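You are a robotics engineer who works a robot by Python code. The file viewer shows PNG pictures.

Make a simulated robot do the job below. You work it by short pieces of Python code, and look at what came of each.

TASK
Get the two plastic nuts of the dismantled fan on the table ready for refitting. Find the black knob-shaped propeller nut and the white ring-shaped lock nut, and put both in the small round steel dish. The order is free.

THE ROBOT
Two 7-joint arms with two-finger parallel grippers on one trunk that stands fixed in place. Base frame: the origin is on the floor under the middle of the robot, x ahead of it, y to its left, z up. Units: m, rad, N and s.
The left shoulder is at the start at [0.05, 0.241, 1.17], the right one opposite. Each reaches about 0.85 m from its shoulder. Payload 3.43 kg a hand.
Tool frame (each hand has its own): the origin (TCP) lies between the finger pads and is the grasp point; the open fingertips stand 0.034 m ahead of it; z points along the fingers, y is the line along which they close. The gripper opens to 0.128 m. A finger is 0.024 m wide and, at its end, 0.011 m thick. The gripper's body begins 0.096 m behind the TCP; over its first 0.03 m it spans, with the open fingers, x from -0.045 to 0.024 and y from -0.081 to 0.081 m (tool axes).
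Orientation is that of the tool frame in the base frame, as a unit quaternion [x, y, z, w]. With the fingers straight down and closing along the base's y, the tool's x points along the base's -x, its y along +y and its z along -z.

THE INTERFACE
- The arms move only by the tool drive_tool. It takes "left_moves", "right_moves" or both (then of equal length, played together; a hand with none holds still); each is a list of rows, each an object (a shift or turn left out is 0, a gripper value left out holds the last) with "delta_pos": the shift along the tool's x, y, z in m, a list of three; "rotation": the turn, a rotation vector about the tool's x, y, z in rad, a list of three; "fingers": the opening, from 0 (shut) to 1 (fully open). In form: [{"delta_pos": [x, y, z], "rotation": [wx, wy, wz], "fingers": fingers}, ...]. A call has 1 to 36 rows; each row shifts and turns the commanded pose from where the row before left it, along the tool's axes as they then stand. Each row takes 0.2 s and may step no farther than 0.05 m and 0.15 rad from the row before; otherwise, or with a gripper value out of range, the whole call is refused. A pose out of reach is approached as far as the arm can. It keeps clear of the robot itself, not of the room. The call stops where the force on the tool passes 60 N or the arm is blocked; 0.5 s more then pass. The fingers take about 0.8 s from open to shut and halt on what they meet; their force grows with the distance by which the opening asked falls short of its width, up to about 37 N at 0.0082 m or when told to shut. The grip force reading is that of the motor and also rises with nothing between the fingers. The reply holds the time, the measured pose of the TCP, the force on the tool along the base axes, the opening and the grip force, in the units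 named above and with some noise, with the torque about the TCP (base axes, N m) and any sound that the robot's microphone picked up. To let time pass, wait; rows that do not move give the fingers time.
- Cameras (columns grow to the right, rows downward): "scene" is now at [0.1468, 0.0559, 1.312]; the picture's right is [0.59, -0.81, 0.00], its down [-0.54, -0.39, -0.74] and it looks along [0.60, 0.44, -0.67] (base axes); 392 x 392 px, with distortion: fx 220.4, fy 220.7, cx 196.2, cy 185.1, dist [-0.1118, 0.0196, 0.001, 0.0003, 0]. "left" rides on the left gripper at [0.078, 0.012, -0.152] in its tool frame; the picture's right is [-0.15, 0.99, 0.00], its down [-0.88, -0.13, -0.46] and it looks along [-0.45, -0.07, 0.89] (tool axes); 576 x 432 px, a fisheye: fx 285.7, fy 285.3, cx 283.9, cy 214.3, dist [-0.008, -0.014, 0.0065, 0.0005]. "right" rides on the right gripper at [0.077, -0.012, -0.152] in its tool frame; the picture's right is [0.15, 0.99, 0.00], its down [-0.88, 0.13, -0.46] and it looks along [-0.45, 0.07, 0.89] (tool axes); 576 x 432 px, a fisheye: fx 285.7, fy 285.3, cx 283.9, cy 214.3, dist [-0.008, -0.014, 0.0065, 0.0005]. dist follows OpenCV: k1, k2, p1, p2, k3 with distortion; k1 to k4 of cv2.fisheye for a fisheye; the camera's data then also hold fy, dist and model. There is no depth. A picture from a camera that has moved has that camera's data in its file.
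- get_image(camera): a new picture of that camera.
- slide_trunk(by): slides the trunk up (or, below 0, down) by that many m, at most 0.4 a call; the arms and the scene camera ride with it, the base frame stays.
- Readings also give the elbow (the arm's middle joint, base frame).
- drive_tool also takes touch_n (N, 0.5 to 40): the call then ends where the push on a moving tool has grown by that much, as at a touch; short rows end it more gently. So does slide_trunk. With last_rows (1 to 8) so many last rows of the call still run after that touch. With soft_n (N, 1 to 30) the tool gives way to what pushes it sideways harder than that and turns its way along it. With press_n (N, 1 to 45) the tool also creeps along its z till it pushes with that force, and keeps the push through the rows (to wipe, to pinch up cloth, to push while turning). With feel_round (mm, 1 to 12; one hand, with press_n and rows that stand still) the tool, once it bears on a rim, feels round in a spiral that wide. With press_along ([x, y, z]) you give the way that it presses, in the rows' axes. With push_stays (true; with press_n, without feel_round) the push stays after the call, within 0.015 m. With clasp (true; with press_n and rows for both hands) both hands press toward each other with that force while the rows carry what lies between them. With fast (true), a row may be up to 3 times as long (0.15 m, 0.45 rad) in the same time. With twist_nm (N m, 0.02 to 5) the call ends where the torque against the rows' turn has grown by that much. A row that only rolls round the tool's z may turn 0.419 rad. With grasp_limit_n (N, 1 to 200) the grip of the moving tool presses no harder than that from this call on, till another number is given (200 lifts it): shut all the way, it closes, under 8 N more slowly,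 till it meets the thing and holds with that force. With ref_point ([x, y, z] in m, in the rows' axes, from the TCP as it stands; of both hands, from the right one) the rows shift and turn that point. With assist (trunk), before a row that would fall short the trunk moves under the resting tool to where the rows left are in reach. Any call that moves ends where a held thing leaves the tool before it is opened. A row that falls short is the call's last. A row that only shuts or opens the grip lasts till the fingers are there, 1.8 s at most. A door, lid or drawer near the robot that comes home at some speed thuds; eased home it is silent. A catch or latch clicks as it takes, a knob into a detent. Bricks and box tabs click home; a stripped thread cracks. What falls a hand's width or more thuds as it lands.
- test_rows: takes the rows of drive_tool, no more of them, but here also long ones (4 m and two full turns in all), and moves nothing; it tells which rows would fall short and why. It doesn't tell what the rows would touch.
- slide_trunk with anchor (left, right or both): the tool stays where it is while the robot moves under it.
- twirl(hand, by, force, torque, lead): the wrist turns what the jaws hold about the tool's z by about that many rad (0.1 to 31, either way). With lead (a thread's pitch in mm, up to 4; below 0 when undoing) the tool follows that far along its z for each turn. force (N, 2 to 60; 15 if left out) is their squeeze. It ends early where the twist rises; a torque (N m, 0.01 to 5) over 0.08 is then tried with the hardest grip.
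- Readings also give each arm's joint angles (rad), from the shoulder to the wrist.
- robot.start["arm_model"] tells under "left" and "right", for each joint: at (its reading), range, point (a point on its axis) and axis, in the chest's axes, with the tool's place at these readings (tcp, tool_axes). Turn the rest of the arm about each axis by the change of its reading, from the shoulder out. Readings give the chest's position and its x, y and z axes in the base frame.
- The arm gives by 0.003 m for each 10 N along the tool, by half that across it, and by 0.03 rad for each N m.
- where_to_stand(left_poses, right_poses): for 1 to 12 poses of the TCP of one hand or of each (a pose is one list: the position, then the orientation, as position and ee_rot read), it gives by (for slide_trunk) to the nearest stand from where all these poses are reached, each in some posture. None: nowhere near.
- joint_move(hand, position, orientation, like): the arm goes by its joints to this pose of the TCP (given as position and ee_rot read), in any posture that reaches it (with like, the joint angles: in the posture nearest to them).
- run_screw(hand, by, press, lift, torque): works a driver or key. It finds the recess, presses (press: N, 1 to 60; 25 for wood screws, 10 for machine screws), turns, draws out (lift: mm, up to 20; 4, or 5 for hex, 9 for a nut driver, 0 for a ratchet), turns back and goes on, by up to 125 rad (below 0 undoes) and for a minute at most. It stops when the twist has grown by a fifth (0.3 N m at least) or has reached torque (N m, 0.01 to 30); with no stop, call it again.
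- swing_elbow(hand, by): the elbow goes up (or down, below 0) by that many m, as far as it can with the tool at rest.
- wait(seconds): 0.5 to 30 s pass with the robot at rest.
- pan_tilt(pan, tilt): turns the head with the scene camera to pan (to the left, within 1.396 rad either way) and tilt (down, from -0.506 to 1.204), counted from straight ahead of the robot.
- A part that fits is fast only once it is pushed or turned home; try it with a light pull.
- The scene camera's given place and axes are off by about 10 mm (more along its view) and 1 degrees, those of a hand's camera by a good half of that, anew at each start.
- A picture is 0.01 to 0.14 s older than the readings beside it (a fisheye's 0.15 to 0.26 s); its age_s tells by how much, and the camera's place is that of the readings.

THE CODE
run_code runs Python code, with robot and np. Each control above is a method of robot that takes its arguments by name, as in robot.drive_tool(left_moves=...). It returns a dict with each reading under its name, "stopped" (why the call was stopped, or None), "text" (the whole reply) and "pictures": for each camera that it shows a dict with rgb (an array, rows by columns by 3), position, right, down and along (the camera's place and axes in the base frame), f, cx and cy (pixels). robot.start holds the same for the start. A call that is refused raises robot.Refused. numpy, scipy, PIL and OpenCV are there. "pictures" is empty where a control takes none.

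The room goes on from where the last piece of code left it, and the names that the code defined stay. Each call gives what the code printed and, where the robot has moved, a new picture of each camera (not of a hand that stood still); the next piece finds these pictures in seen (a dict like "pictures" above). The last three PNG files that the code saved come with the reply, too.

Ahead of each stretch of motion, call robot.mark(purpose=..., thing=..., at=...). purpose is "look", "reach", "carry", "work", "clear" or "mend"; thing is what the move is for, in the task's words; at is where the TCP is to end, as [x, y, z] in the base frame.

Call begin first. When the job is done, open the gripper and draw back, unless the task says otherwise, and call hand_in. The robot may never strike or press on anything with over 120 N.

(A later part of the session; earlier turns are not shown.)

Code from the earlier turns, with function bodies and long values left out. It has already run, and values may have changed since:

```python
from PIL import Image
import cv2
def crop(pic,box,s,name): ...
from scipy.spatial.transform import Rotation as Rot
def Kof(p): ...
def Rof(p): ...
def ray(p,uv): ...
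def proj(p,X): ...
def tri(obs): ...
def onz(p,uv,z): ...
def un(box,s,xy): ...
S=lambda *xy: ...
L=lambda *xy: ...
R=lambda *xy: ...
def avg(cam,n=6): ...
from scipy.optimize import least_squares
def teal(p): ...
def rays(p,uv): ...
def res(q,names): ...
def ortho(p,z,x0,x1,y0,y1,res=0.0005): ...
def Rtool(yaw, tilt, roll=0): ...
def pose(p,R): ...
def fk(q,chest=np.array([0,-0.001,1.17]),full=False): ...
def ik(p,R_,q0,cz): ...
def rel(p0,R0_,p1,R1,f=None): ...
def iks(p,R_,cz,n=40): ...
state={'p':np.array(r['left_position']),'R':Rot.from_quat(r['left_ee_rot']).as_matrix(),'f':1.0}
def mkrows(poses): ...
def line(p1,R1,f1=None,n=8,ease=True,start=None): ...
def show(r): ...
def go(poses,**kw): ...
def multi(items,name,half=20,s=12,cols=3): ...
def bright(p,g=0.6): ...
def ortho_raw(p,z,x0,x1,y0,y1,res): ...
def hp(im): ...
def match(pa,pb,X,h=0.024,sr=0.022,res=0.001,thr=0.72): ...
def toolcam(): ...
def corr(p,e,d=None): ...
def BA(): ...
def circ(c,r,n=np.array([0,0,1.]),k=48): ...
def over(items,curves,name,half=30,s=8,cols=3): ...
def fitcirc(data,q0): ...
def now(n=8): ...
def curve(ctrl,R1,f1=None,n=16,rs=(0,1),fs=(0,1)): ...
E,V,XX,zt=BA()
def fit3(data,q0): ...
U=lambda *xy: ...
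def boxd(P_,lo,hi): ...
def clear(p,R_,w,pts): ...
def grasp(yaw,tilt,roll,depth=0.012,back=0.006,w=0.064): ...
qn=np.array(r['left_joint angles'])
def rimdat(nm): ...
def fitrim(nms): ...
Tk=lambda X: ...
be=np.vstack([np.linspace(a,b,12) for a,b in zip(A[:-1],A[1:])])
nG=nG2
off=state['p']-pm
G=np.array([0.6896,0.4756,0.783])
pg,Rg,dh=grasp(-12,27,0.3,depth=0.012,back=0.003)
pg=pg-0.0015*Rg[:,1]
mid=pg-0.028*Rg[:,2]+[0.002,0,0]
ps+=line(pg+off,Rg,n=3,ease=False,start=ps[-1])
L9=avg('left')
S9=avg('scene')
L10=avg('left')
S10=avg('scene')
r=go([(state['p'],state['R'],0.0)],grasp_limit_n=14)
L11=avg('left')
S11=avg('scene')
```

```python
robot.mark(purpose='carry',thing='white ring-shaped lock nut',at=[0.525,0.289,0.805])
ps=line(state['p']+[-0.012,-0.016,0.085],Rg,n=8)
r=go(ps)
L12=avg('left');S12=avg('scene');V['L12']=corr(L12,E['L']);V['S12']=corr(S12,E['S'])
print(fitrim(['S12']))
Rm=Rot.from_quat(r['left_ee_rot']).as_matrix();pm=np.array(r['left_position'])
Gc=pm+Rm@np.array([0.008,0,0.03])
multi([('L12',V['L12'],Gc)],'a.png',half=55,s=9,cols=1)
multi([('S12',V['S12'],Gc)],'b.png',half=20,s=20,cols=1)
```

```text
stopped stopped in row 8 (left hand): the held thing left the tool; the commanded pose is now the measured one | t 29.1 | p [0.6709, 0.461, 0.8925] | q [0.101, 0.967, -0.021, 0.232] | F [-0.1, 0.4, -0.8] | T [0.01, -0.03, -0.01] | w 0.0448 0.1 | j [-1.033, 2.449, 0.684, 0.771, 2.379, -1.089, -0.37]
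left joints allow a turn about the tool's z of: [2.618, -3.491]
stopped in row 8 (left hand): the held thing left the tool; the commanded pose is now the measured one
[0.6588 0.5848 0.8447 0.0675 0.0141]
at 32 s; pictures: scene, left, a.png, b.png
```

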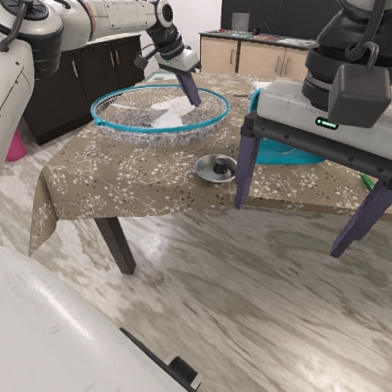

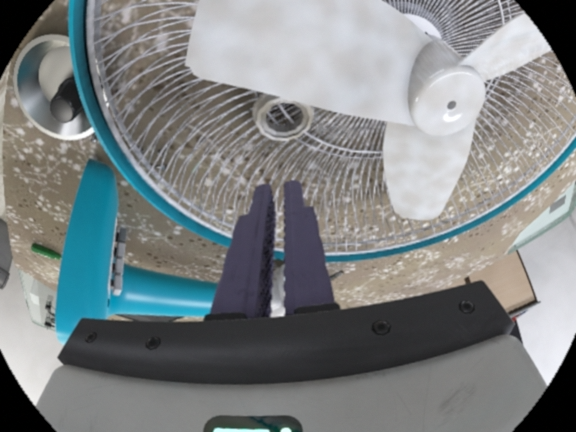

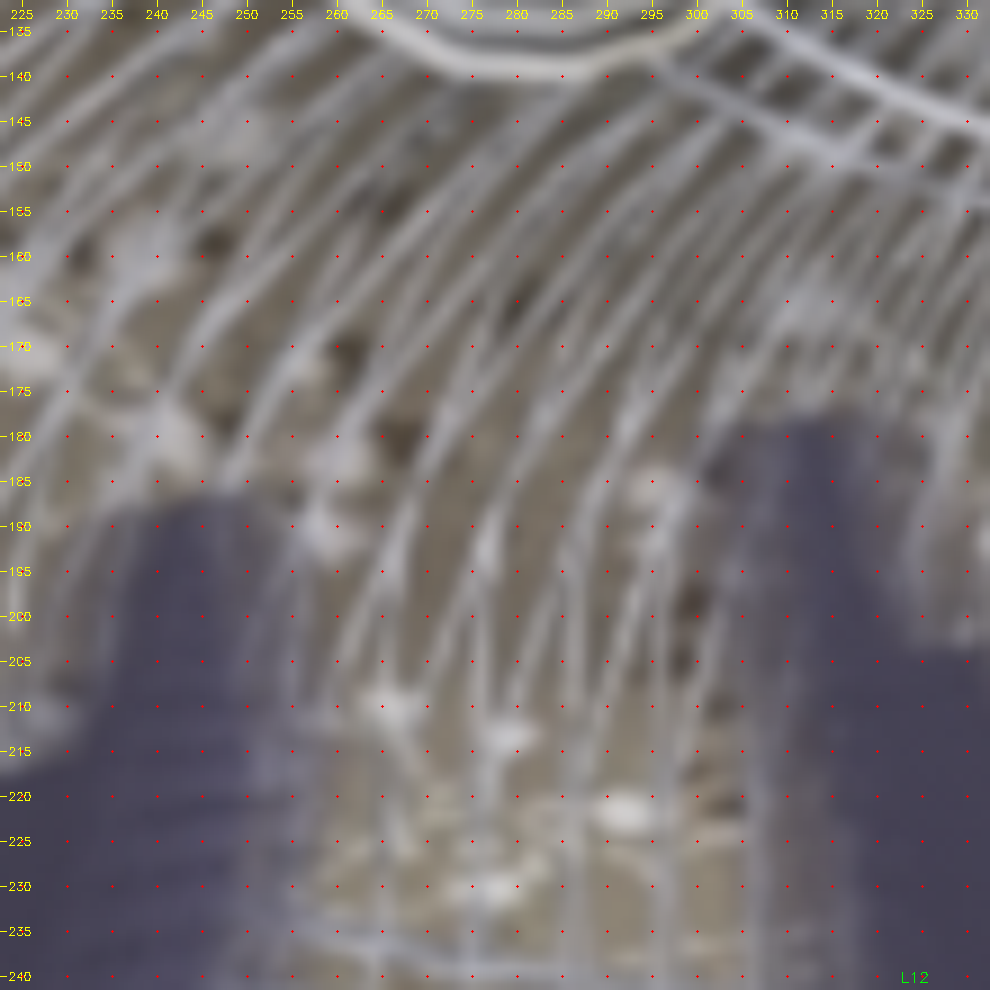

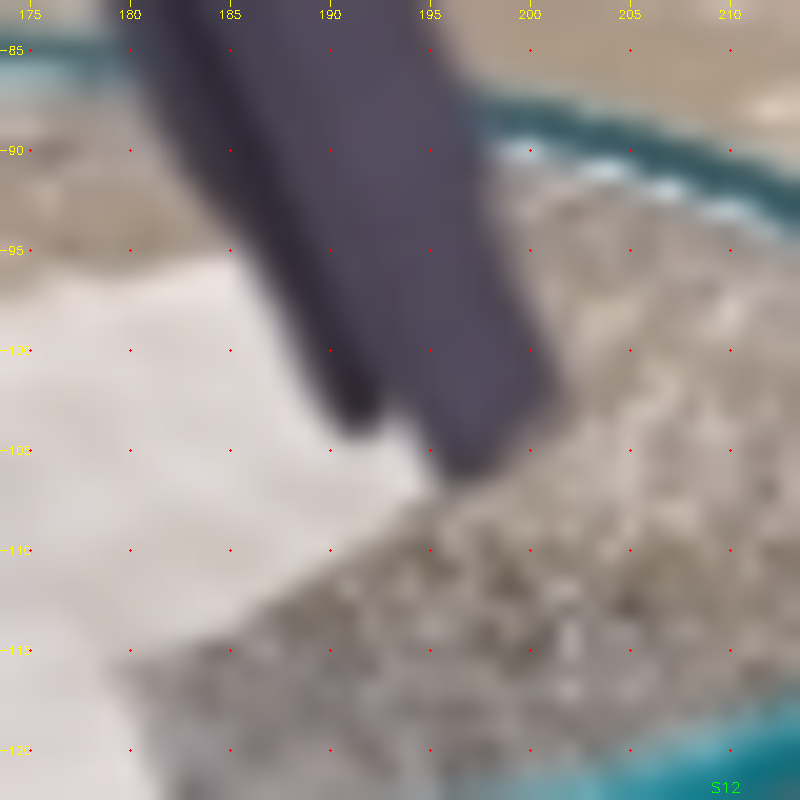

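```python
L12=avg('left');S12=avg('scene');V['L12']=corr(L12,E['L']);V['S12']=corr(S12,E['S'])
print(fitrim(['S12']),fitrim(['L12']))
G1=np.array([0.6905,0.4745,0.777])
multi([('L12',bright(V['L12'],.9),G1)],'a.png',half=45,s=12,cols=1)
n2=np.array([.066,.014,1.]);n2/=np.linalg.norm(n2)
over([('L12',V['L12'],G1),('L11',V['L11'],G1)],[circ(G1,.0164,n2),circ(G1,.025,n2),circ(G1-0.015*n2,.0164,n2),circ(G1-0.015*n2,.0255,n2)],'b.png',half=50,s=8,cols=2)
crop(L12,(0,0,576,432),2,'c.png')
```

```text
[0.6589 0.5846 0.8447 0.0686 0.013 ] [0.6601 0.5873 0.8449 0.0591 0.0206]
at 32 s; pictures: a.png, b.png, c.png
```

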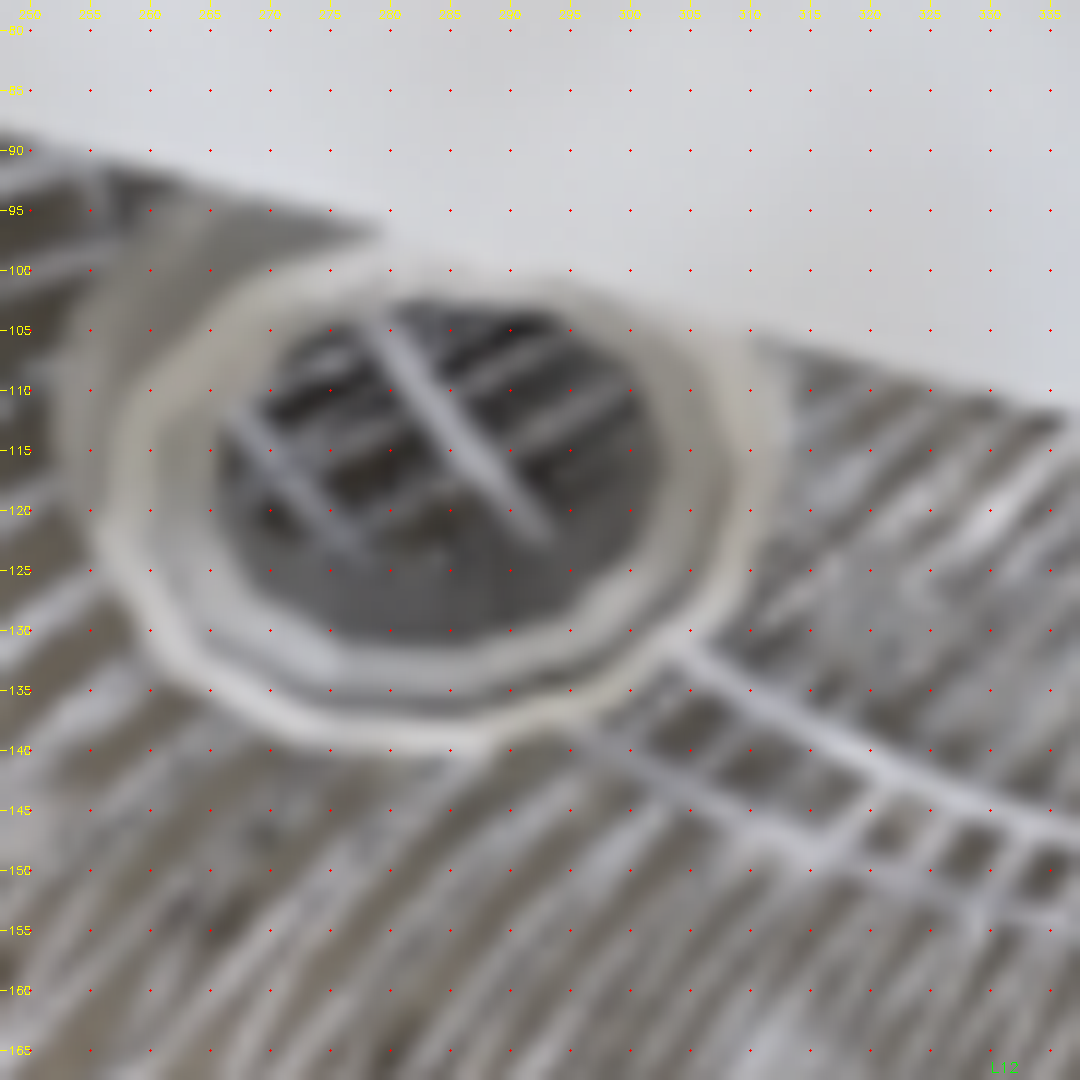

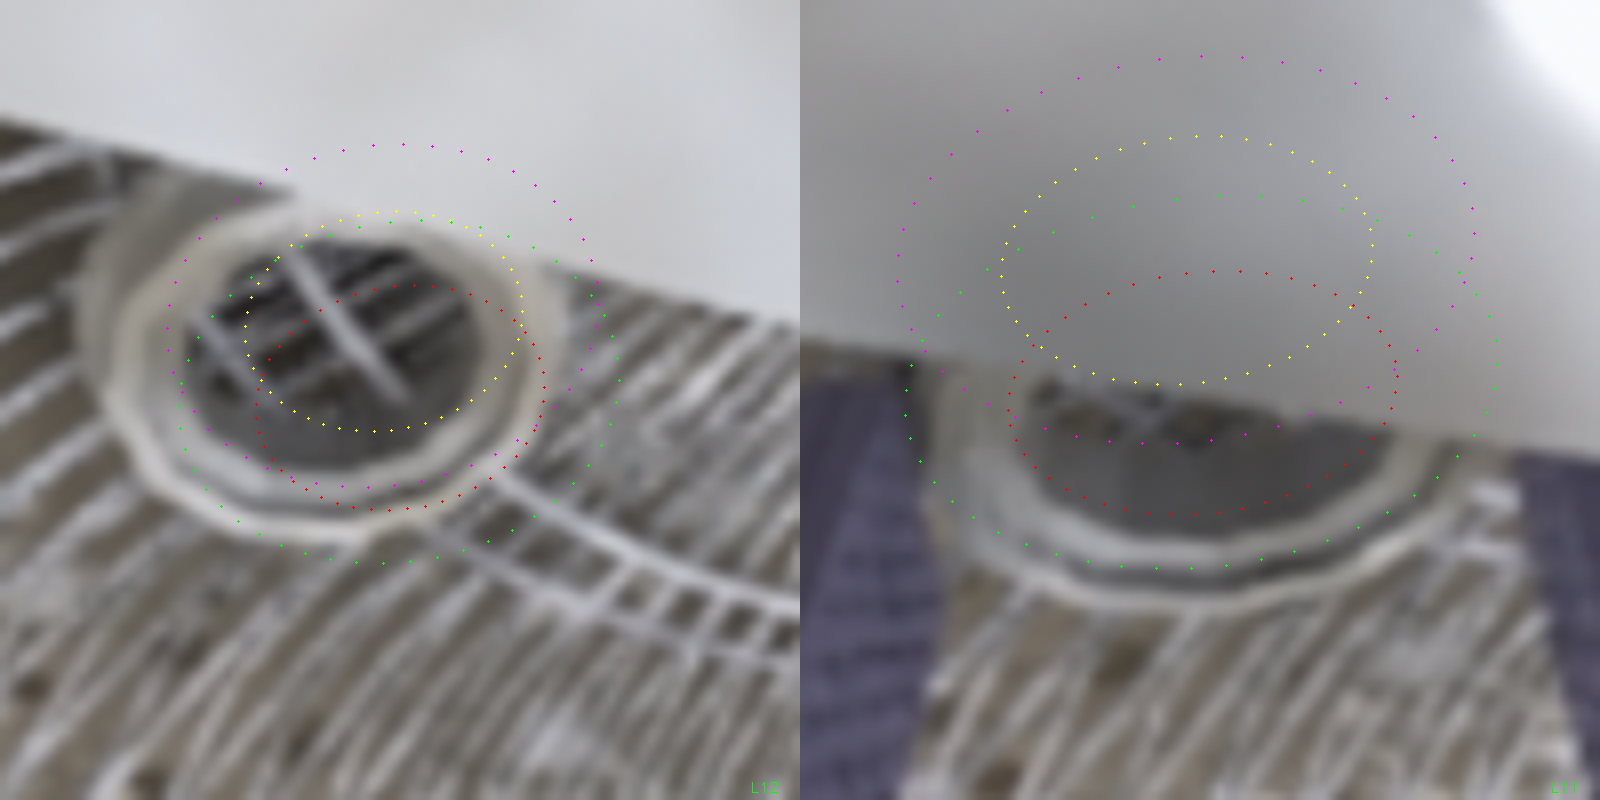

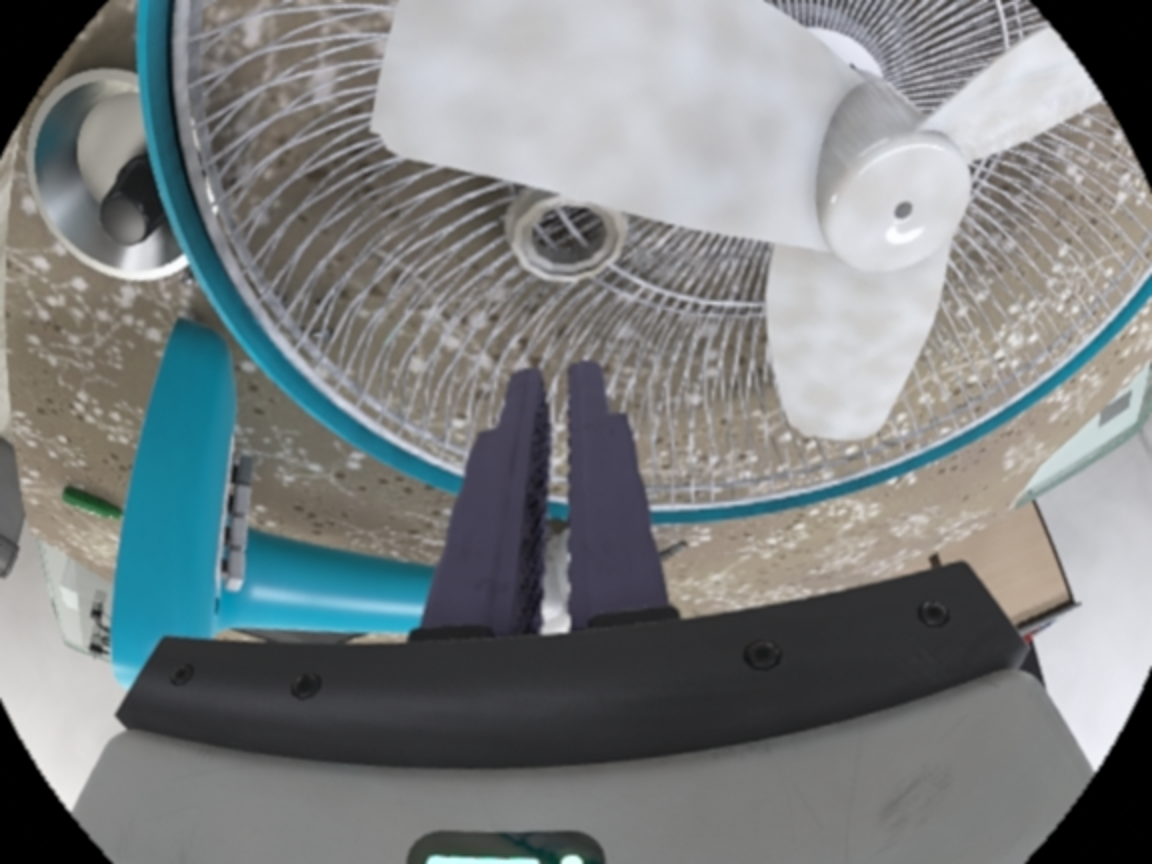

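```python
from scipy.optimize import minimize
def wireimg(p):
    a=p['rgb'].astype(np.float32);g=a.mean(2);return cv2.GaussianBlur(g,(0,0),0.6)-cv2.GaussianBlur(g,(0,0),3)
WI={v:wireimg(V[v]) for v in ['L2','L3','L4','L12','L11']}
def frame(c,nx,ny):
    n=np.array([nx,ny,1.]);n/=np.linalg.norm(n);a=np.cross([0,1,0],n);a/=np.linalg.norm(a);return np.array(c),a,np.cross(n,a),n
def samp(v,F,r_,h,th):
    c,a,b,n=F;X=c+n*h+r_*(np.outer(np.cos(th),a)+np.outer(np.sin(th),b));uv=proj(V[v],X).astype(np.float32)
    return cv2.remap(WI[v],uv[:,0][None],uv[:,1][None],cv2.INTER_LINEAR)[0]
F0=frame([0.6488,0.5884,0.8448],-0.0655,0.039);th=np.radians(np.linspace(125,235,900))
s=samp('L4',F0,0.16,-0.072,th);Ns=np.arange(50,150);amp=[abs((s*np.exp(-1j*N*th)).mean()) for N in Ns];print([(int(Ns[i]),round(float(amp[i]),2)) for i in np.argsort(amp)[::-1][:8]])
N=int(Ns[np.argmax(amp)])
rs=np.arange(0.06,0.215,0.004);hs=np.arange(-0.105,-0.03,0.001)
ims=[]
for N_ in sorted(set([N-2,N-1,N,N+1,N+2])):
    M=np.array([[abs(sum((samp(v,F0,r_,h,th)*np.exp(-1j*N_*th)).mean() for v in ['L2','L3','L4'])) for r_ in rs] for h in hs[::-1]])
    print(N_,M.max(0).mean(),[(round(float(r_),3),round(float(hs[::-1][M[:,i].argmax()]),3)) for i,r_ in enumerate(rs)][5:35:2]);ims.append(M)
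mx=max(m.max() for m in ims)
Image.fromarray(np.hstack([cv2.resize((m/mx*255).astype(np.uint8),None,fx=8,fy=4,interpolation=cv2.INTER_NEAREST) for m in ims])).save('a.png')
Image.fromarray(np.vstack([cv2.resize(p['rgb'][170:230,215:350],None,fx=7,fy=7,interpolation=cv2.INTER_CUBIC) for p in (L9,L10,L11)])).save('b.png')
```

```text
[(101, 4.28), (102, 3.77), (100, 3.07), (97, 2.82), (96, 2.16), (103, 2.05), (98, 1.85), (93, 1.68)]
99 15.110409164313205 [(0.08, -0.077), (0.088, -0.079), (0.096, -0.079), (0.104, -0.079), (0.112, -0.079), (0.12, -0.079), (0.128, -0.079), (0.136, -0.078), (0.144, -0.079), (0.152, -0.079), (0.16, -0.077), (0.168, -0.073), (0.176, -0.068), (0.184, -0.064), (0.192, -0.057)]
100 14.930977413332258 [(0.08, -0.076), (0.088, -0.078), (0.096, -0.078), (0.104, -0.078), (0.112, -0.078), (0.12, -0.077), (0.128, -0.077), (0.136, -0.076), (0.144, -0.077), (0.152, -0.077), (0.16, -0.075), (0.168, -0.071), (0.176, -0.066), (0.184, -0.061), (0.192, -0.054)]
101 14.634225774466477 [(0.08, -0.076), (0.088, -0.077), (0.096, -0.077), (0.104, -0.077), (0.112, -0.076), (0.12, -0.076), (0.128, -0.075), (0.136, -0.074), (0.144, -0.075), (0.152, -0.075), (0.16, -0.073), (0.168, -0.068), (0.176, -0.064), (0.184, -0.059), (0.192, -0.051)]
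102 14.09622748707406 [(0.08, -0.075), (0.088, -0.075), (0.096, -0.076), (0.104, -0.076), (0.112, -0.075), (0.12, -0.075), (0.128, -0.074), (0.136, -0.073), (0.144, -0.073), (0.152, -0.073), (0.16, -0.07), (0.168, -0.066), (0.176, -0.061), (0.184, -0.056), (0.192, -0.048)]
103 13.452830694994272 [(0.08, -0.074), (0.088, -0.074), (0.096, -0.075), (0.104, -0.074), (0.112, -0.074), (0.12, -0.073), (0.128, -0.072), (0.136, -0.071), (0.144, -0.071), (0.152, -0.071), (0.16, -0.068), (0.168, -0.064), (0.176, -0.059), (0.184, -0.054), (0.192, -0.045)]
at 32 s; pictures: a.png, b.png
```

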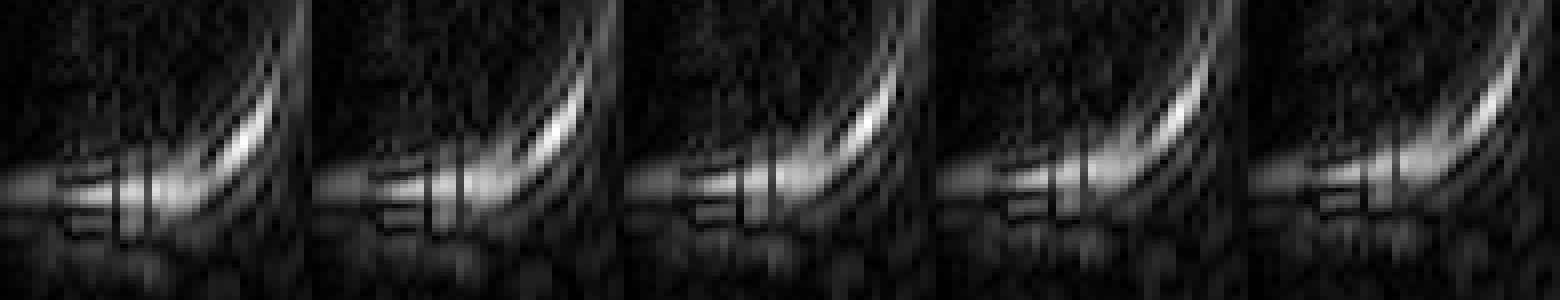

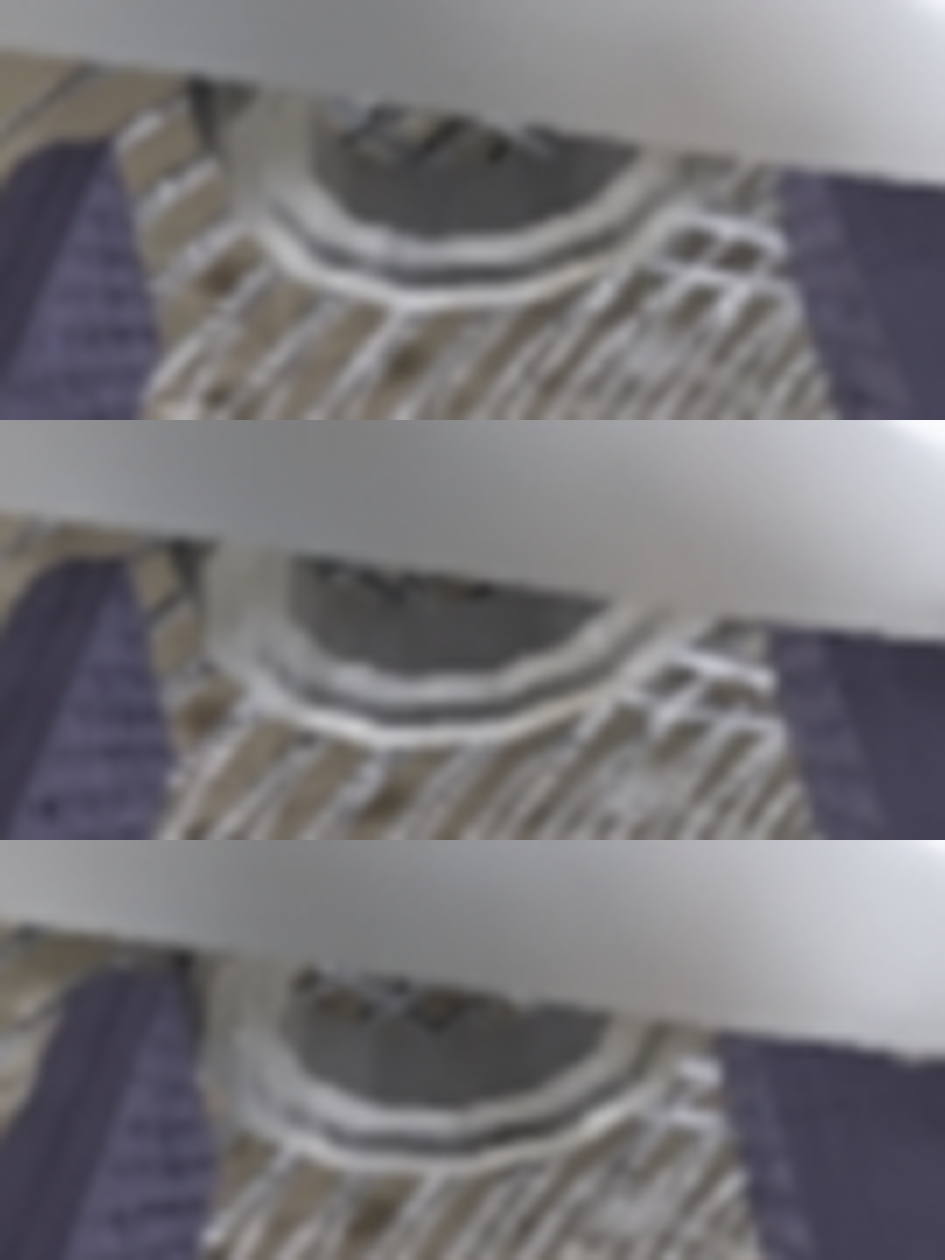

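```python
for N_ in range(92,100):
    rr=np.arange(0.08,0.2,0.008);M=np.array([[abs(sum((samp(v,F0,r_,h,th)*np.exp(-1j*N_*th)).mean() for v in ['L2','L3','L4'])) for r_ in rr] for h in hs])
    print(N_,M.max(0).mean().round(2),hs[M.argmax(0)])
for v in ['L9','L10']:WI[v]=wireimg(V[v])
F2=frame([0.6597,0.586,0.8448],0.064,0.016);th2=np.radians(np.linspace(-62,-15,500))
for N_ in (96,98,100):
  for vs in (['L11','L12'],['L11'],['L12']):
    rr=np.arange(0.12,0.2,0.008);M=np.array([[abs(sum((samp(v,F2,r_,h,th2)*np.exp(-1j*N_*th2)).mean() for v in vs)) for r_ in rr] for h in hs])
    print(N_,vs,M.max(0).mean().round(2),hs[M.argmax(0)])
print('hub',tri([(V['L11'],(494,179)),(V['L12'],(451.3,104.6))]))
c0,a0,b0,nn0=F0;c2,a2,b2,nn2=F2
print('hub predicted',c2+Rot.from_rotvec(np.cross(nn0,nn2)).apply(XX['hub']-c0))
in12=[(265.5,117),(302.7,116),(283,131.5),(285,102.4),(270.5,127.3),(295,127.5),(271,106.5),(299,107)]
for z in (0.775,0.7775,0.78,0.785):
    X=np.array([onz(V['L12'],u,z) for u in in12]);X=np.array([onz(V['L12'],u,z-0.064*(x[0]-X[:,0].mean())-0.016*(x[1]-X[:,1].mean())) for u,x in zip(in12,X)])
    s=least_squares(lambda q:np.hypot(X[:,0]-q[0],X[:,1]-q[1])-q[2],[.68,.47,.016]);print(z,s.x,s.fun)
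dishrim=circ([0.5506,0.2891,0.7725],0.0602)
over([('L12',V['L12'],[.56,.29,.77]),('L8',V['L8'],[.56,.29,.77]),('L11',V['L11'],[.56,.29,.77])],[dishrim],'a.png',half=65,s=4)
```

```text
92 14.61 [-0.084 -0.088 -0.089 -0.089 -0.089 -0.091 -0.09  -0.092 -0.093 -0.094
 -0.094 -0.089 -0.085 -0.083 -0.079]
93 15.47 [-0.083 -0.087 -0.087 -0.088 -0.088 -0.089 -0.088 -0.09  -0.091 -0.092
 -0.091 -0.087 -0.083 -0.08  -0.076]
94 16.2 [-0.082 -0.086 -0.086 -0.086 -0.086 -0.087 -0.086 -0.088 -0.089 -0.09
 -0.089 -0.084 -0.08  -0.077 -0.073]
95 16.93 [-0.081 -0.084 -0.085 -0.085 -0.085 -0.085 -0.085 -0.086 -0.086 -0.088
 -0.086 -0.082 -0.078 -0.074 -0.069]
96 17.51 [-0.08  -0.083 -0.083 -0.084 -0.083 -0.084 -0.083 -0.084 -0.085 -0.086
 -0.084 -0.08  -0.075 -0.072 -0.066]
97 17.91 [-0.079 -0.082 -0.082 -0.082 -0.082 -0.082 -0.082 -0.082 -0.083 -0.083
 -0.081 -0.078 -0.073 -0.069 -0.063]
98 18.06 [-0.078 -0.08  -0.081 -0.081 -0.08  -0.08  -0.08  -0.08  -0.08  -0.081
 -0.079 -0.075 -0.071 -0.067 -0.06 ]
99 18.04 [-0.077 -0.079 -0.079 -0.079 -0.079 -0.079 -0.079 -0.078 -0.079 -0.079
 -0.077 -0.073 -0.068 -0.064 -0.057]
96 ['L11', 'L12'] 8.04 [-0.071 -0.079 -0.044 -0.088 -0.061 -0.066 -0.071 -0.061 -0.065 -0.071
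 -0.069]
96 ['L11'] 5.07 [-0.062 -0.067 -0.039 -0.043 -0.049 -0.054 -0.058 -0.061 -0.065 -0.069
 -0.076]
96 ['L12'] 5.83 [-0.07  -0.08  -0.058 -0.053 -0.057 -0.062 -0.061 -0.096 -0.104 -0.07
 -0.07 ]
98 ['L11', 'L12'] 8.73 [-0.072 -0.079 -0.059 -0.088 -0.094 -0.067 -0.071 -0.062 -0.065 -0.071
 -0.077]
98 ['L11'] 5.49 [-0.063 -0.068 -0.043 -0.043 -0.048 -0.053 -0.058 -0.062 -0.065 -0.07
 -0.074]
98 ['L12'] 6.54 [-0.07  -0.08  -0.058 -0.054 -0.059 -0.065 -0.07  -0.07  -0.071 -0.071
 -0.078]
100 ['L11', 'L12'] 9.07 [-0.072 -0.079 -0.059 -0.089 -0.075 -0.067 -0.072 -0.077 -0.066 -0.071
 -0.077]
100 ['L11'] 5.48 [-0.064 -0.069 -0.074 -0.069 -0.048 -0.053 -0.058 -0.062 -0.066 -0.07
 -0.074]
100 ['L12'] 7.13 [-0.07  -0.08  -0.089 -0.066 -0.061 -0.066 -0.072 -0.077 -0.071 -0.08
 -0.079]
hub (array([0.6816, 0.6067, 0.8188]), [0.0005, 0.0005])
hub predicted [0.6751 0.6037 0.8221]
0.775 [0.6832 0.469  0.0167] [-0.      0.0002  0.0002 -0.0004 -0.0002 -0.0002  0.0004  0.0001]
0.7775 [0.6815 0.4694 0.0165] [-0.      0.0002  0.0002 -0.0004 -0.0002 -0.0002  0.0004  0.0001]
0.78 [0.6799 0.4697 0.0163] [-0.      0.0002  0.0002 -0.0004 -0.0002 -0.0002  0.0004  0.0001]
0.785 [0.6766 0.4705 0.0159] [-0.      0.0001  0.0002 -0.0004 -0.0002 -0.0002  0.0004  0.0001]
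at 32 s; pictures: a.png
```

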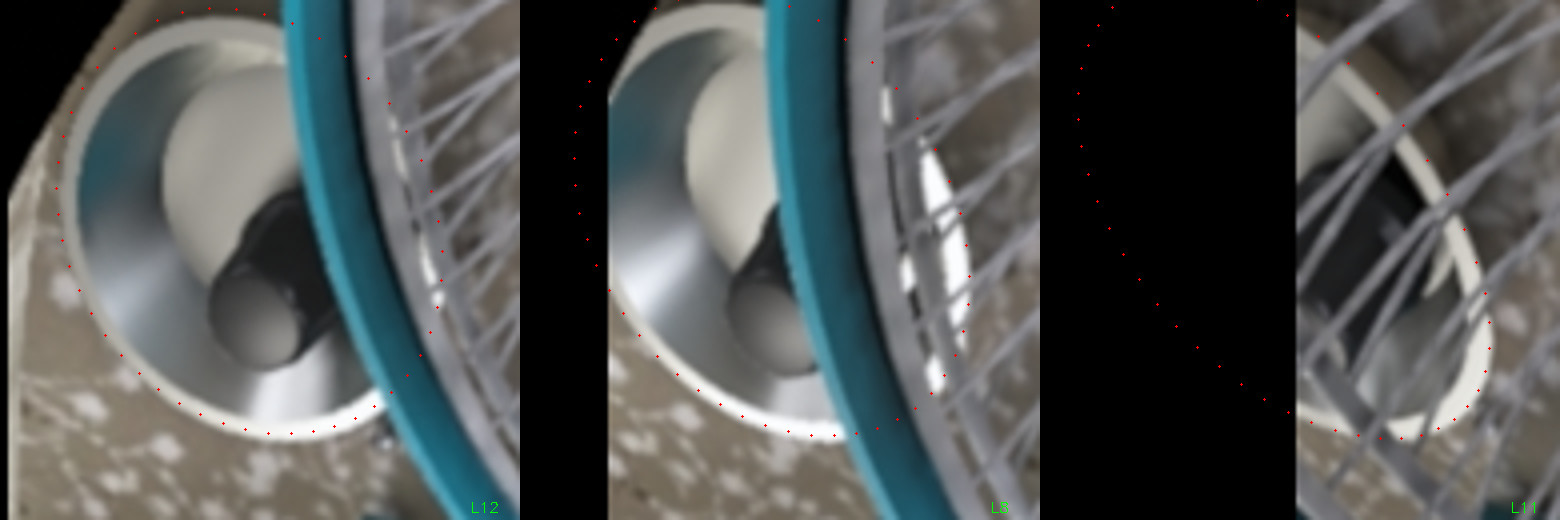

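```python
def edge(p,pts):
    # refine blade edge rows: last row of smooth bright blade
    g=cv2.GaussianBlur(p['rgb'].astype(np.float32).mean(2),(0,0),sigmaX=3,sigmaY=0.7);out=[]
    for u,v in pts:
        vs=np.arange(int(v)-4,int(v)+5);d=g[vs+1,int(u)]-g[vs-1,int(u)];i=int(np.clip(d.argmin(),1,7));out.append((int(u),vs[i]+(d[i-1]-d[i+1])/(2*(d[i-1]-2*d[i]+d[i+1]))))
    return np.array(out)
e12=edge(L12,[(205,78),(225,83),(245,88),(272,95),(320,108),(335,112),(350,115),(365,118),(380,121)])
e11=edge(L11,[(130,171),(160,175),(190,179),(220,183),(240,185),(280,191),(325,198),(345,201),(365,202),(385,203)])
print(e12.T,e11.T)
for z in (0.816,0.82,0.824,0.828):
    A=np.array([onz(V['L12'],u,z) for u in e12]);B=np.array([onz(V['L11'],u,z) for u in e11])
    print(z,B[:,0]-np.interp(B[:,1],A[:,1],A[:,0]))
A=np.array([onz(V['L12'],u,0.8225) for u in e12]);print(A)
be=np.vstack([np.linspace(a,b,12) for a,b in zip(A[:-1],A[1:])])
print('clearance last time',clear(np.array([0.6829,0.477,0.8073]),Rg,0.057,be))
pn,Rn=now(1);print(pn,r['left_position'])
state.update(p=pn,R=Rg,f=0.0);off=np.zeros(3)
G=np.array([0.6815,0.4694,0.7775]);nG=n2
for yaw in (0,-6,-12,-18):
    for roll in (-1,1,2.5):
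        for tilt in np.arange(21,34,.5):
            p,R_,dh=grasp(yaw,tilt,roll,depth=0.008,back=0.0005)
            if ik(p+[.001,0,0],R_,qn,0.989)[1]<1e-4 and 'every row' in robot.test_rows(left_moves=mkrows([(p+[.002,.001,0],R_,0.5)]))['text']:break
        oc=p+R_@np.array([.012,-.0395,.034])
        print(yaw,roll,tilt,p,'clear %.4f'%clear(p,R_,0.057,be),'dh %.4f'%(dh*.05),'r_out %.4f'%np.hypot(oc[0]-.6546,oc[1]-.5847))
```

```text
[[205.     225.     245.     272.     320.     335.     350.     365.
  380.    ]
 [ 79.7371  83.7512  88.0025  94.728  107.7379 111.4685 114.8408 117.9278
  120.1949]] [[130.     160.     190.     220.     240.     280.     325.     345.
  365.     385.    ]
 [170.3722 173.8701 177.6653 181.8241 184.7165 190.8343 197.5981 200.1837
  201.1294 202.4359]]
0.816 [0.0013 0.0049 0.0041 0.0034 0.0028 0.0022 0.0015 0.0015 0.0004 0.0002]
0.82 [ 0.0004  0.0021  0.0013  0.0006  0.0001 -0.0005 -0.0011 -0.0011 -0.0021
 -0.0023]
0.824 [-0.0006 -0.0008 -0.0015 -0.0022 -0.0027 -0.0032 -0.0038 -0.0037 -0.0047
 -0.0049]
0.828 [-0.0028 -0.0037 -0.0043 -0.0051 -0.0054 -0.0059 -0.0064 -0.0063 -0.0072
 -0.0074]
[[0.6034 0.4399 0.8225]
 [0.6117 0.4502 0.8225]
 [0.62   0.4605 0.8225]
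 [0.6316 0.4747 0.8225]
 [0.6531 0.5019 0.8225]
 [0.6597 0.5113 0.8225]
 [0.666  0.5212 0.8225]
 [0.6723 0.5317 0.8225]
 [0.6779 0.5429 0.8225]]
clearance last time 0.0022725210733185305
from cam [0. 0. 0.]
[0.6713 0.4607 0.8938] [0.6709, 0.461, 0.8925]
0 -1 23.5 [0.6779 0.4699 0.8056] clear 0.0000 dh 0.0002 r_out 0.1571
0 1 23.0 [0.6783 0.4687 0.8066] clear 0.0000 dh 0.0016 r_out 0.1570
0 2.5 22.5 [0.6787 0.4677 0.8075] clear 0.0000 dh 0.0029 r_out 0.1570
-6 -1 24.5 [0.6774 0.4703 0.8056] clear 0.0000 dh 0.0002 r_out 0.1562
-6 1 23.5 [0.678  0.469  0.8068] clear 0.0006 dh 0.0019 r_out 0.1562
-6 2.5 23.0 [0.6782 0.468  0.8077] clear 0.0022 dh 0.0032 r_out 0.1561
-12 -1 26.0 [0.6766 0.4709 0.8057] clear 0.0000 dh 0.0005 r_out 0.1549
-12 1 24.5 [0.6773 0.4695 0.807 ] clear 0.0026 dh 0.0022 r_out 0.1549
-12 2.5 24.0 [0.6775 0.4685 0.8079] clear 0.0044 dh 0.0035 r_out 0.1549
-18 -1 29.5 [0.6747 0.472  0.8056] clear 0.0000 dh 0.0008 r_out 0.1534
-18 1 27.0 [0.6759 0.4703 0.807 ] clear 0.0037 dh 0.0026 r_out 0.1534
-18 2.5 25.0 [0.6769 0.4691 0.808 ] clear 0.0068 dh 0.0039 r_out 0.1534
at 32 s; pictures: scene
```

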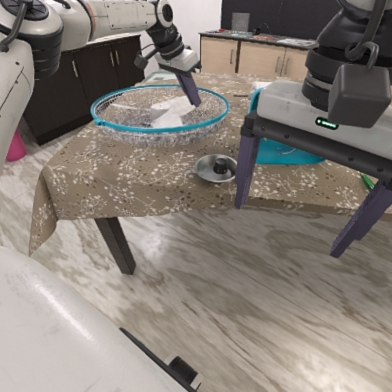

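```python
A=np.array([onz(V['L12'],u,0.8205) for u in e12]);be=np.vstack([np.linspace(a,b,12) for a,b in zip(A[:-1],A[1:])])
Rg=Rtool(-18,26.5,2.7);fw=np.cross(Rg[:,1],nG);fw/=np.linalg.norm(fw);yh=np.cross(nG,fw)
def bycorner(Gc,gap,depth,back,w): return Gc-back*fw-(0.0256+gap)*yh-depth*nG-Rg@np.array([.012,-w/2,.034])
p1=bycorner(G,0.004,0.004,0.001,0.062)
Gs=G+0.009*yh+0.001*fw
p2=bycorner(Gs,0.0,0.0105,0.001,0.056)
for p,w in((p1,.062),(p2,.056)):
    oc=p+Rg@np.array([.012,-w/2-.011,.034]);print(p,clear(p,Rg,w,be),np.hypot(oc[0]-.6546,oc[1]-.5847),ik(p,Rg,qn,.989))
ps=curve([p1-0.03*Rg[:,2]+[0.004,-0.001,0],p1-0.014*Rg[:,2]+[0.001,0,0]],Rg,0.49,n=8,rs=(0,.6),fs=(0,.01))
ps2=line(p1,Rg,n=4,ease=False,start=ps[-1])
print([round(float(clear(p,R_,0.062,be)),4) for p,R_,f in ps+ps2])
print(robot.test_rows(left_moves=mkrows(ps+ps2+[(p2,Rg,.43),(p2+[0.001,0,-.006],Rg,.43)]))['text'])
```

```text
[0.6761 0.4707 0.8118] 0.005947371884120066 0.15425127098955646 (array([-1.1519,  2.4733,  0.5252,  0.7518,  2.6002, -0.9298, -0.6113]), np.float64(1.847963501600262e-06))
[0.6797 0.4798 0.8046] 0.001961103009010626 0.14280815519326606 (array([-1.1519,  2.5385,  0.3193,  0.7049,  2.8623, -0.9052, -0.7266]), np.float64(0.0012793973445837153))
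[0.0434, 0.0373, 0.0294, 0.0228, 0.0166, 0.0113, 0.0085, 0.0072, 0.0065, 0.0063, 0.0061, 0.0059]
every row is in reach
at 32 s; pictures: scene
```

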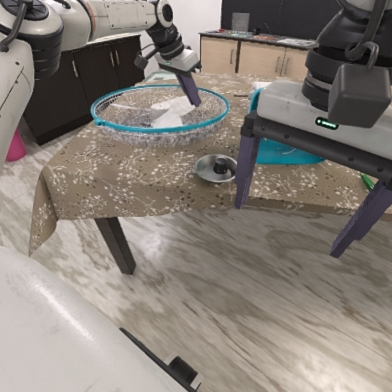

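```python
for dz in (0,0.02,0.035):
  for yaw,roll in ((-18,2.7),(-21,3.3)):
    for tilt in np.arange(23,32,.5):
        Rg=Rtool(yaw,tilt,roll);fw=np.cross(Rg[:,1],nG);fw/=np.linalg.norm(fw);yh=np.cross(nG,fw)
        p2=bycorner(G+0.008*yh+0.001*fw,0.0,0.0105,0.001,0.056);q,e=ik(p2+[.001,0,-.003],Rg,qn,.989-dz)
        if e<1e-4:break
    oc=p2+Rg@np.array([.012,-.039,.034])
    print(dz,yaw,tilt,q.round(2),clear(p2,Rg,.056,be).round(4),np.hypot(oc[0]-.6546,oc[1]-.5847).round(4),robot.test_rows(left_moves=mkrows([(p2+[.001,0,dz-.003],Rg,.43)]))['text'][:100])
```

```text
0 -18 28.0 [-1.15  2.52  0.33  0.73  2.86 -0.88 -0.74] 0.0007 0.1437 every row is in reach
0 -21 29.5 [-1.15  2.49  0.38  0.75  2.84 -0.86 -0.81] 0.0019 0.1431 every row is in reach
0.02 -18 26.5 [-1.15  2.54  0.38  0.66  2.8  -0.97 -0.7 ] 0.0022 0.1437 every row is in reach
0.02 -21 27.0 [-1.15  2.54  0.35  0.65  2.86 -0.97 -0.79] 0.0043 0.1431 every row is in reach
0.035 -18 25.5 [-1.15  2.56  0.37  0.6   2.81 -1.03 -0.7 ] 0.0032 0.1437 every row is in reach
0.035 -21 26.0 [-1.15  2.56  0.34  0.59  2.86 -1.03 -0.78] 0.0053 0.1431 every row is in reach
at 32 s; pictures: scene
```

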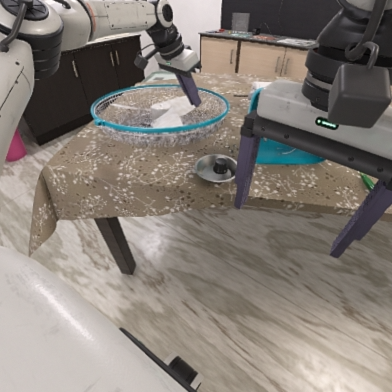

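```python
Rg=Rtool(-20,26.2,2.8);fw=np.cross(Rg[:,1],nG);fw/=np.linalg.norm(fw);yh=np.cross(nG,fw)
p1=bycorner(G,0.004,0.004,0.001,0.062)
robot.mark(purpose='mend',thing='white ring-shaped lock nut',at=[float(x) for x in p1])
r=robot.slide_trunk(by=-0.035);show(r);print(r['chest position'])
L13=avg('left');V['L13']=corr(L13,E['L']);V['S13']=corr(avg('scene'),E['S']);print(fitrim(['S13']),fitrim(['L13']))
pn,Rn=now(1);print(pn);state['p']=pn
multi([('L13',V['L13'],G)],'a.png',half=42,s=12,cols=1)
over([('L13',V['L13'],G)],[circ(G,.0165,nG),circ(G+.0015*nG,.025,nG),be],'b.png',half=70,s=7,cols=1)
```

```text
stopped None | t 32.7 | p [0.6707, 0.4593, 0.8569] | q [0.101, 0.967, -0.021, 0.233] | F [-0.6, -0.6, -0.1] | T [-0.01, 0.01, 0.0] | w 0.0 0.1 | j [-1.035, 2.447, 0.691, 0.773, 2.37, -1.089, -0.367]
[-0.0006, 0.0002, 0.9546]
[0.6574 0.5836 0.8447 0.068  0.0135] [0.6562 0.5905 0.8449 0.059  0.0337]
from cam [0. 0. 0.]
[0.6707 0.4596 0.8576]
at 33 s; pictures: scene, right, left, a.png, b.png
```

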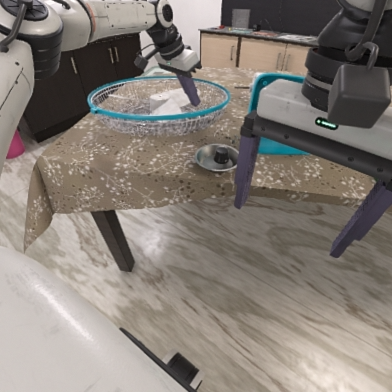

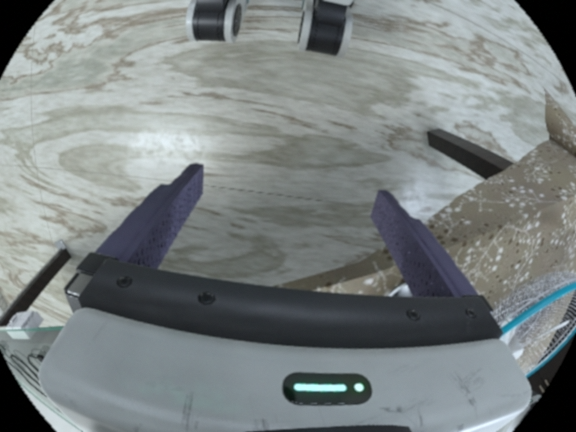

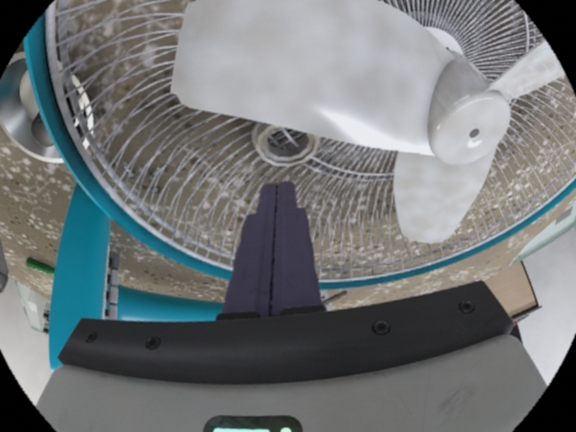

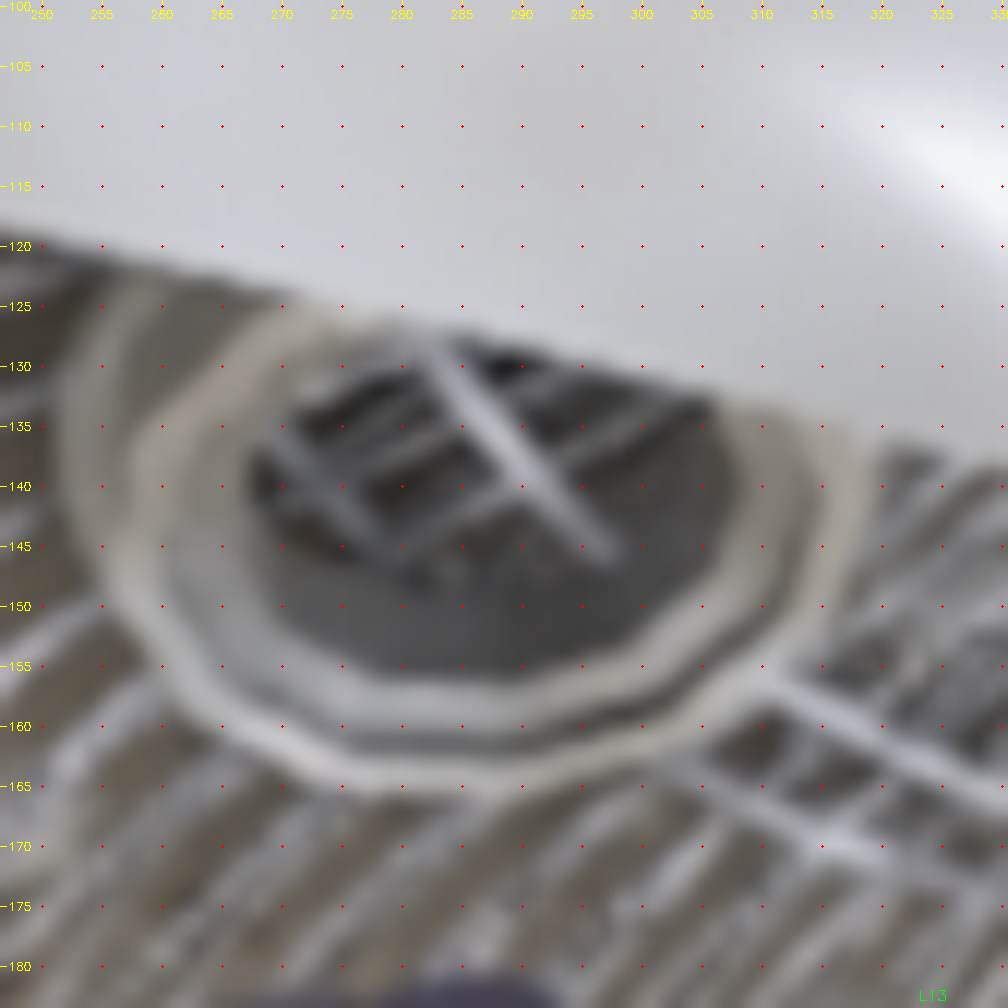

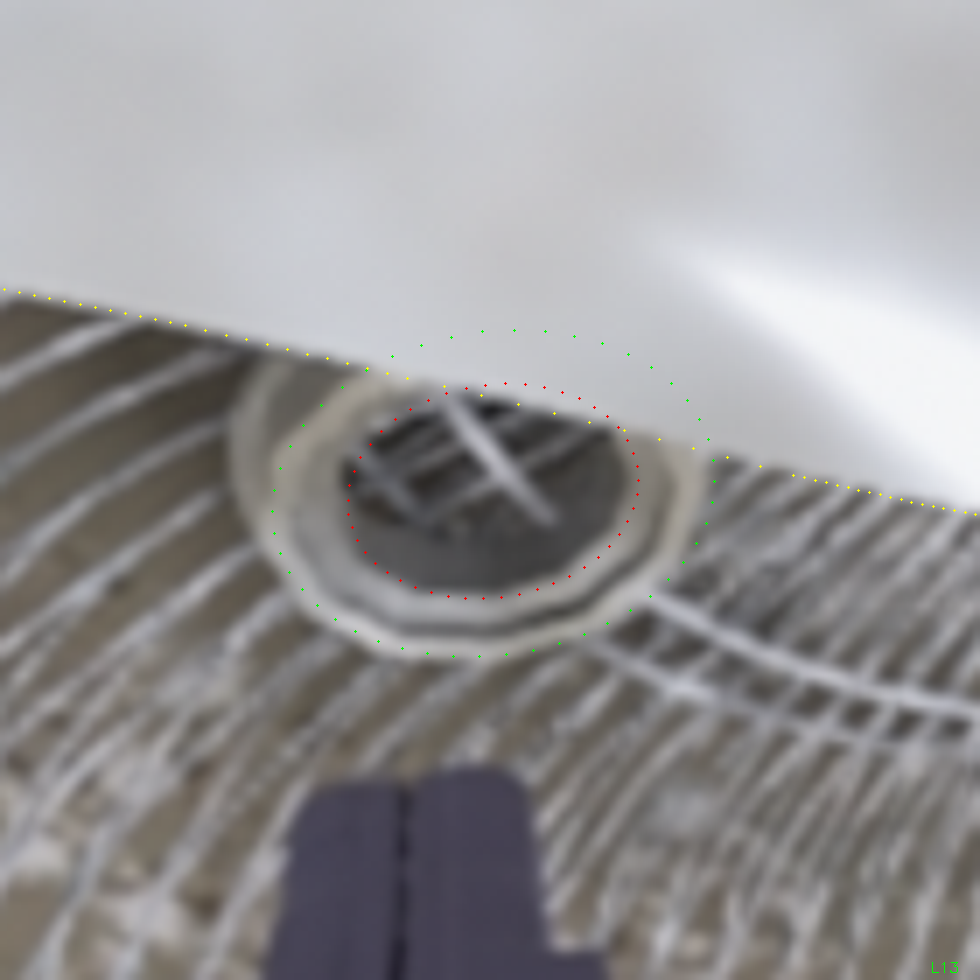

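```python
G=np.array([0.6807,0.4687,0.7775])
p1=bycorner(G,0.004,0.004,0.001,0.062)
ps=curve([p1-0.034*Rg[:,2]+[0.008,-0.004,0],p1-0.014*Rg[:,2]+[0.001,0,0]],Rg,0.49,n=6,rs=(0,.7),fs=(0,.01))
print([round(float(clear(p,R_,0.062,be)),4) for p,R_,f in ps])
r=go(ps)
if r['left_grip_width']>0.06:
    r=go(line(p1,Rg,n=4,ease=False),touch_n=2)
L14=avg('left');V['L14']=corr(L14,E['L']);V['S14']=corr(avg('scene'),E['S']);print(fitrim(['S14']),p1)
over([('L14',V['L14'],G)],[circ(G,.0165,nG),circ(G+.0015*nG,.0245,nG),be],'a.png',half=70,s=7,cols=1)
```

```text
[0.0226, 0.0197, 0.0162, 0.013, 0.01, 0.0084]
stopped None | t 34.2 | p [0.6719, 0.4729, 0.824] | q [0.172, 0.959, -0.015, 0.225] | F [-0.4, 0.0, -0.3] | T [-0.03, 0.0, -0.02] | w 0.0623 0.0 | j [-1.129, 2.429, 0.738, 0.716, 2.381, -1.084, -0.569]
left joints allow a turn about the tool's z of: [2.443, -3.665]
stopped None | t 35.5 | p [0.6754, 0.4708, 0.8134] | q [0.171, 0.959, -0.015, 0.226] | F [0.9, 0.0, -0.2] | T [0.03, 0.0, -0.03] | w 0.0623 0.0 | j [-1.162, 2.438, 0.747, 0.7, 2.386, -1.065, -0.574]
left joints allow a turn about the tool's z of: [2.443, -3.665]
[0.6593 0.5848 0.8447 0.0598 0.0139] [0.6755 0.47   0.8119]
at 36 s; pictures: scene, left, a.png
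```

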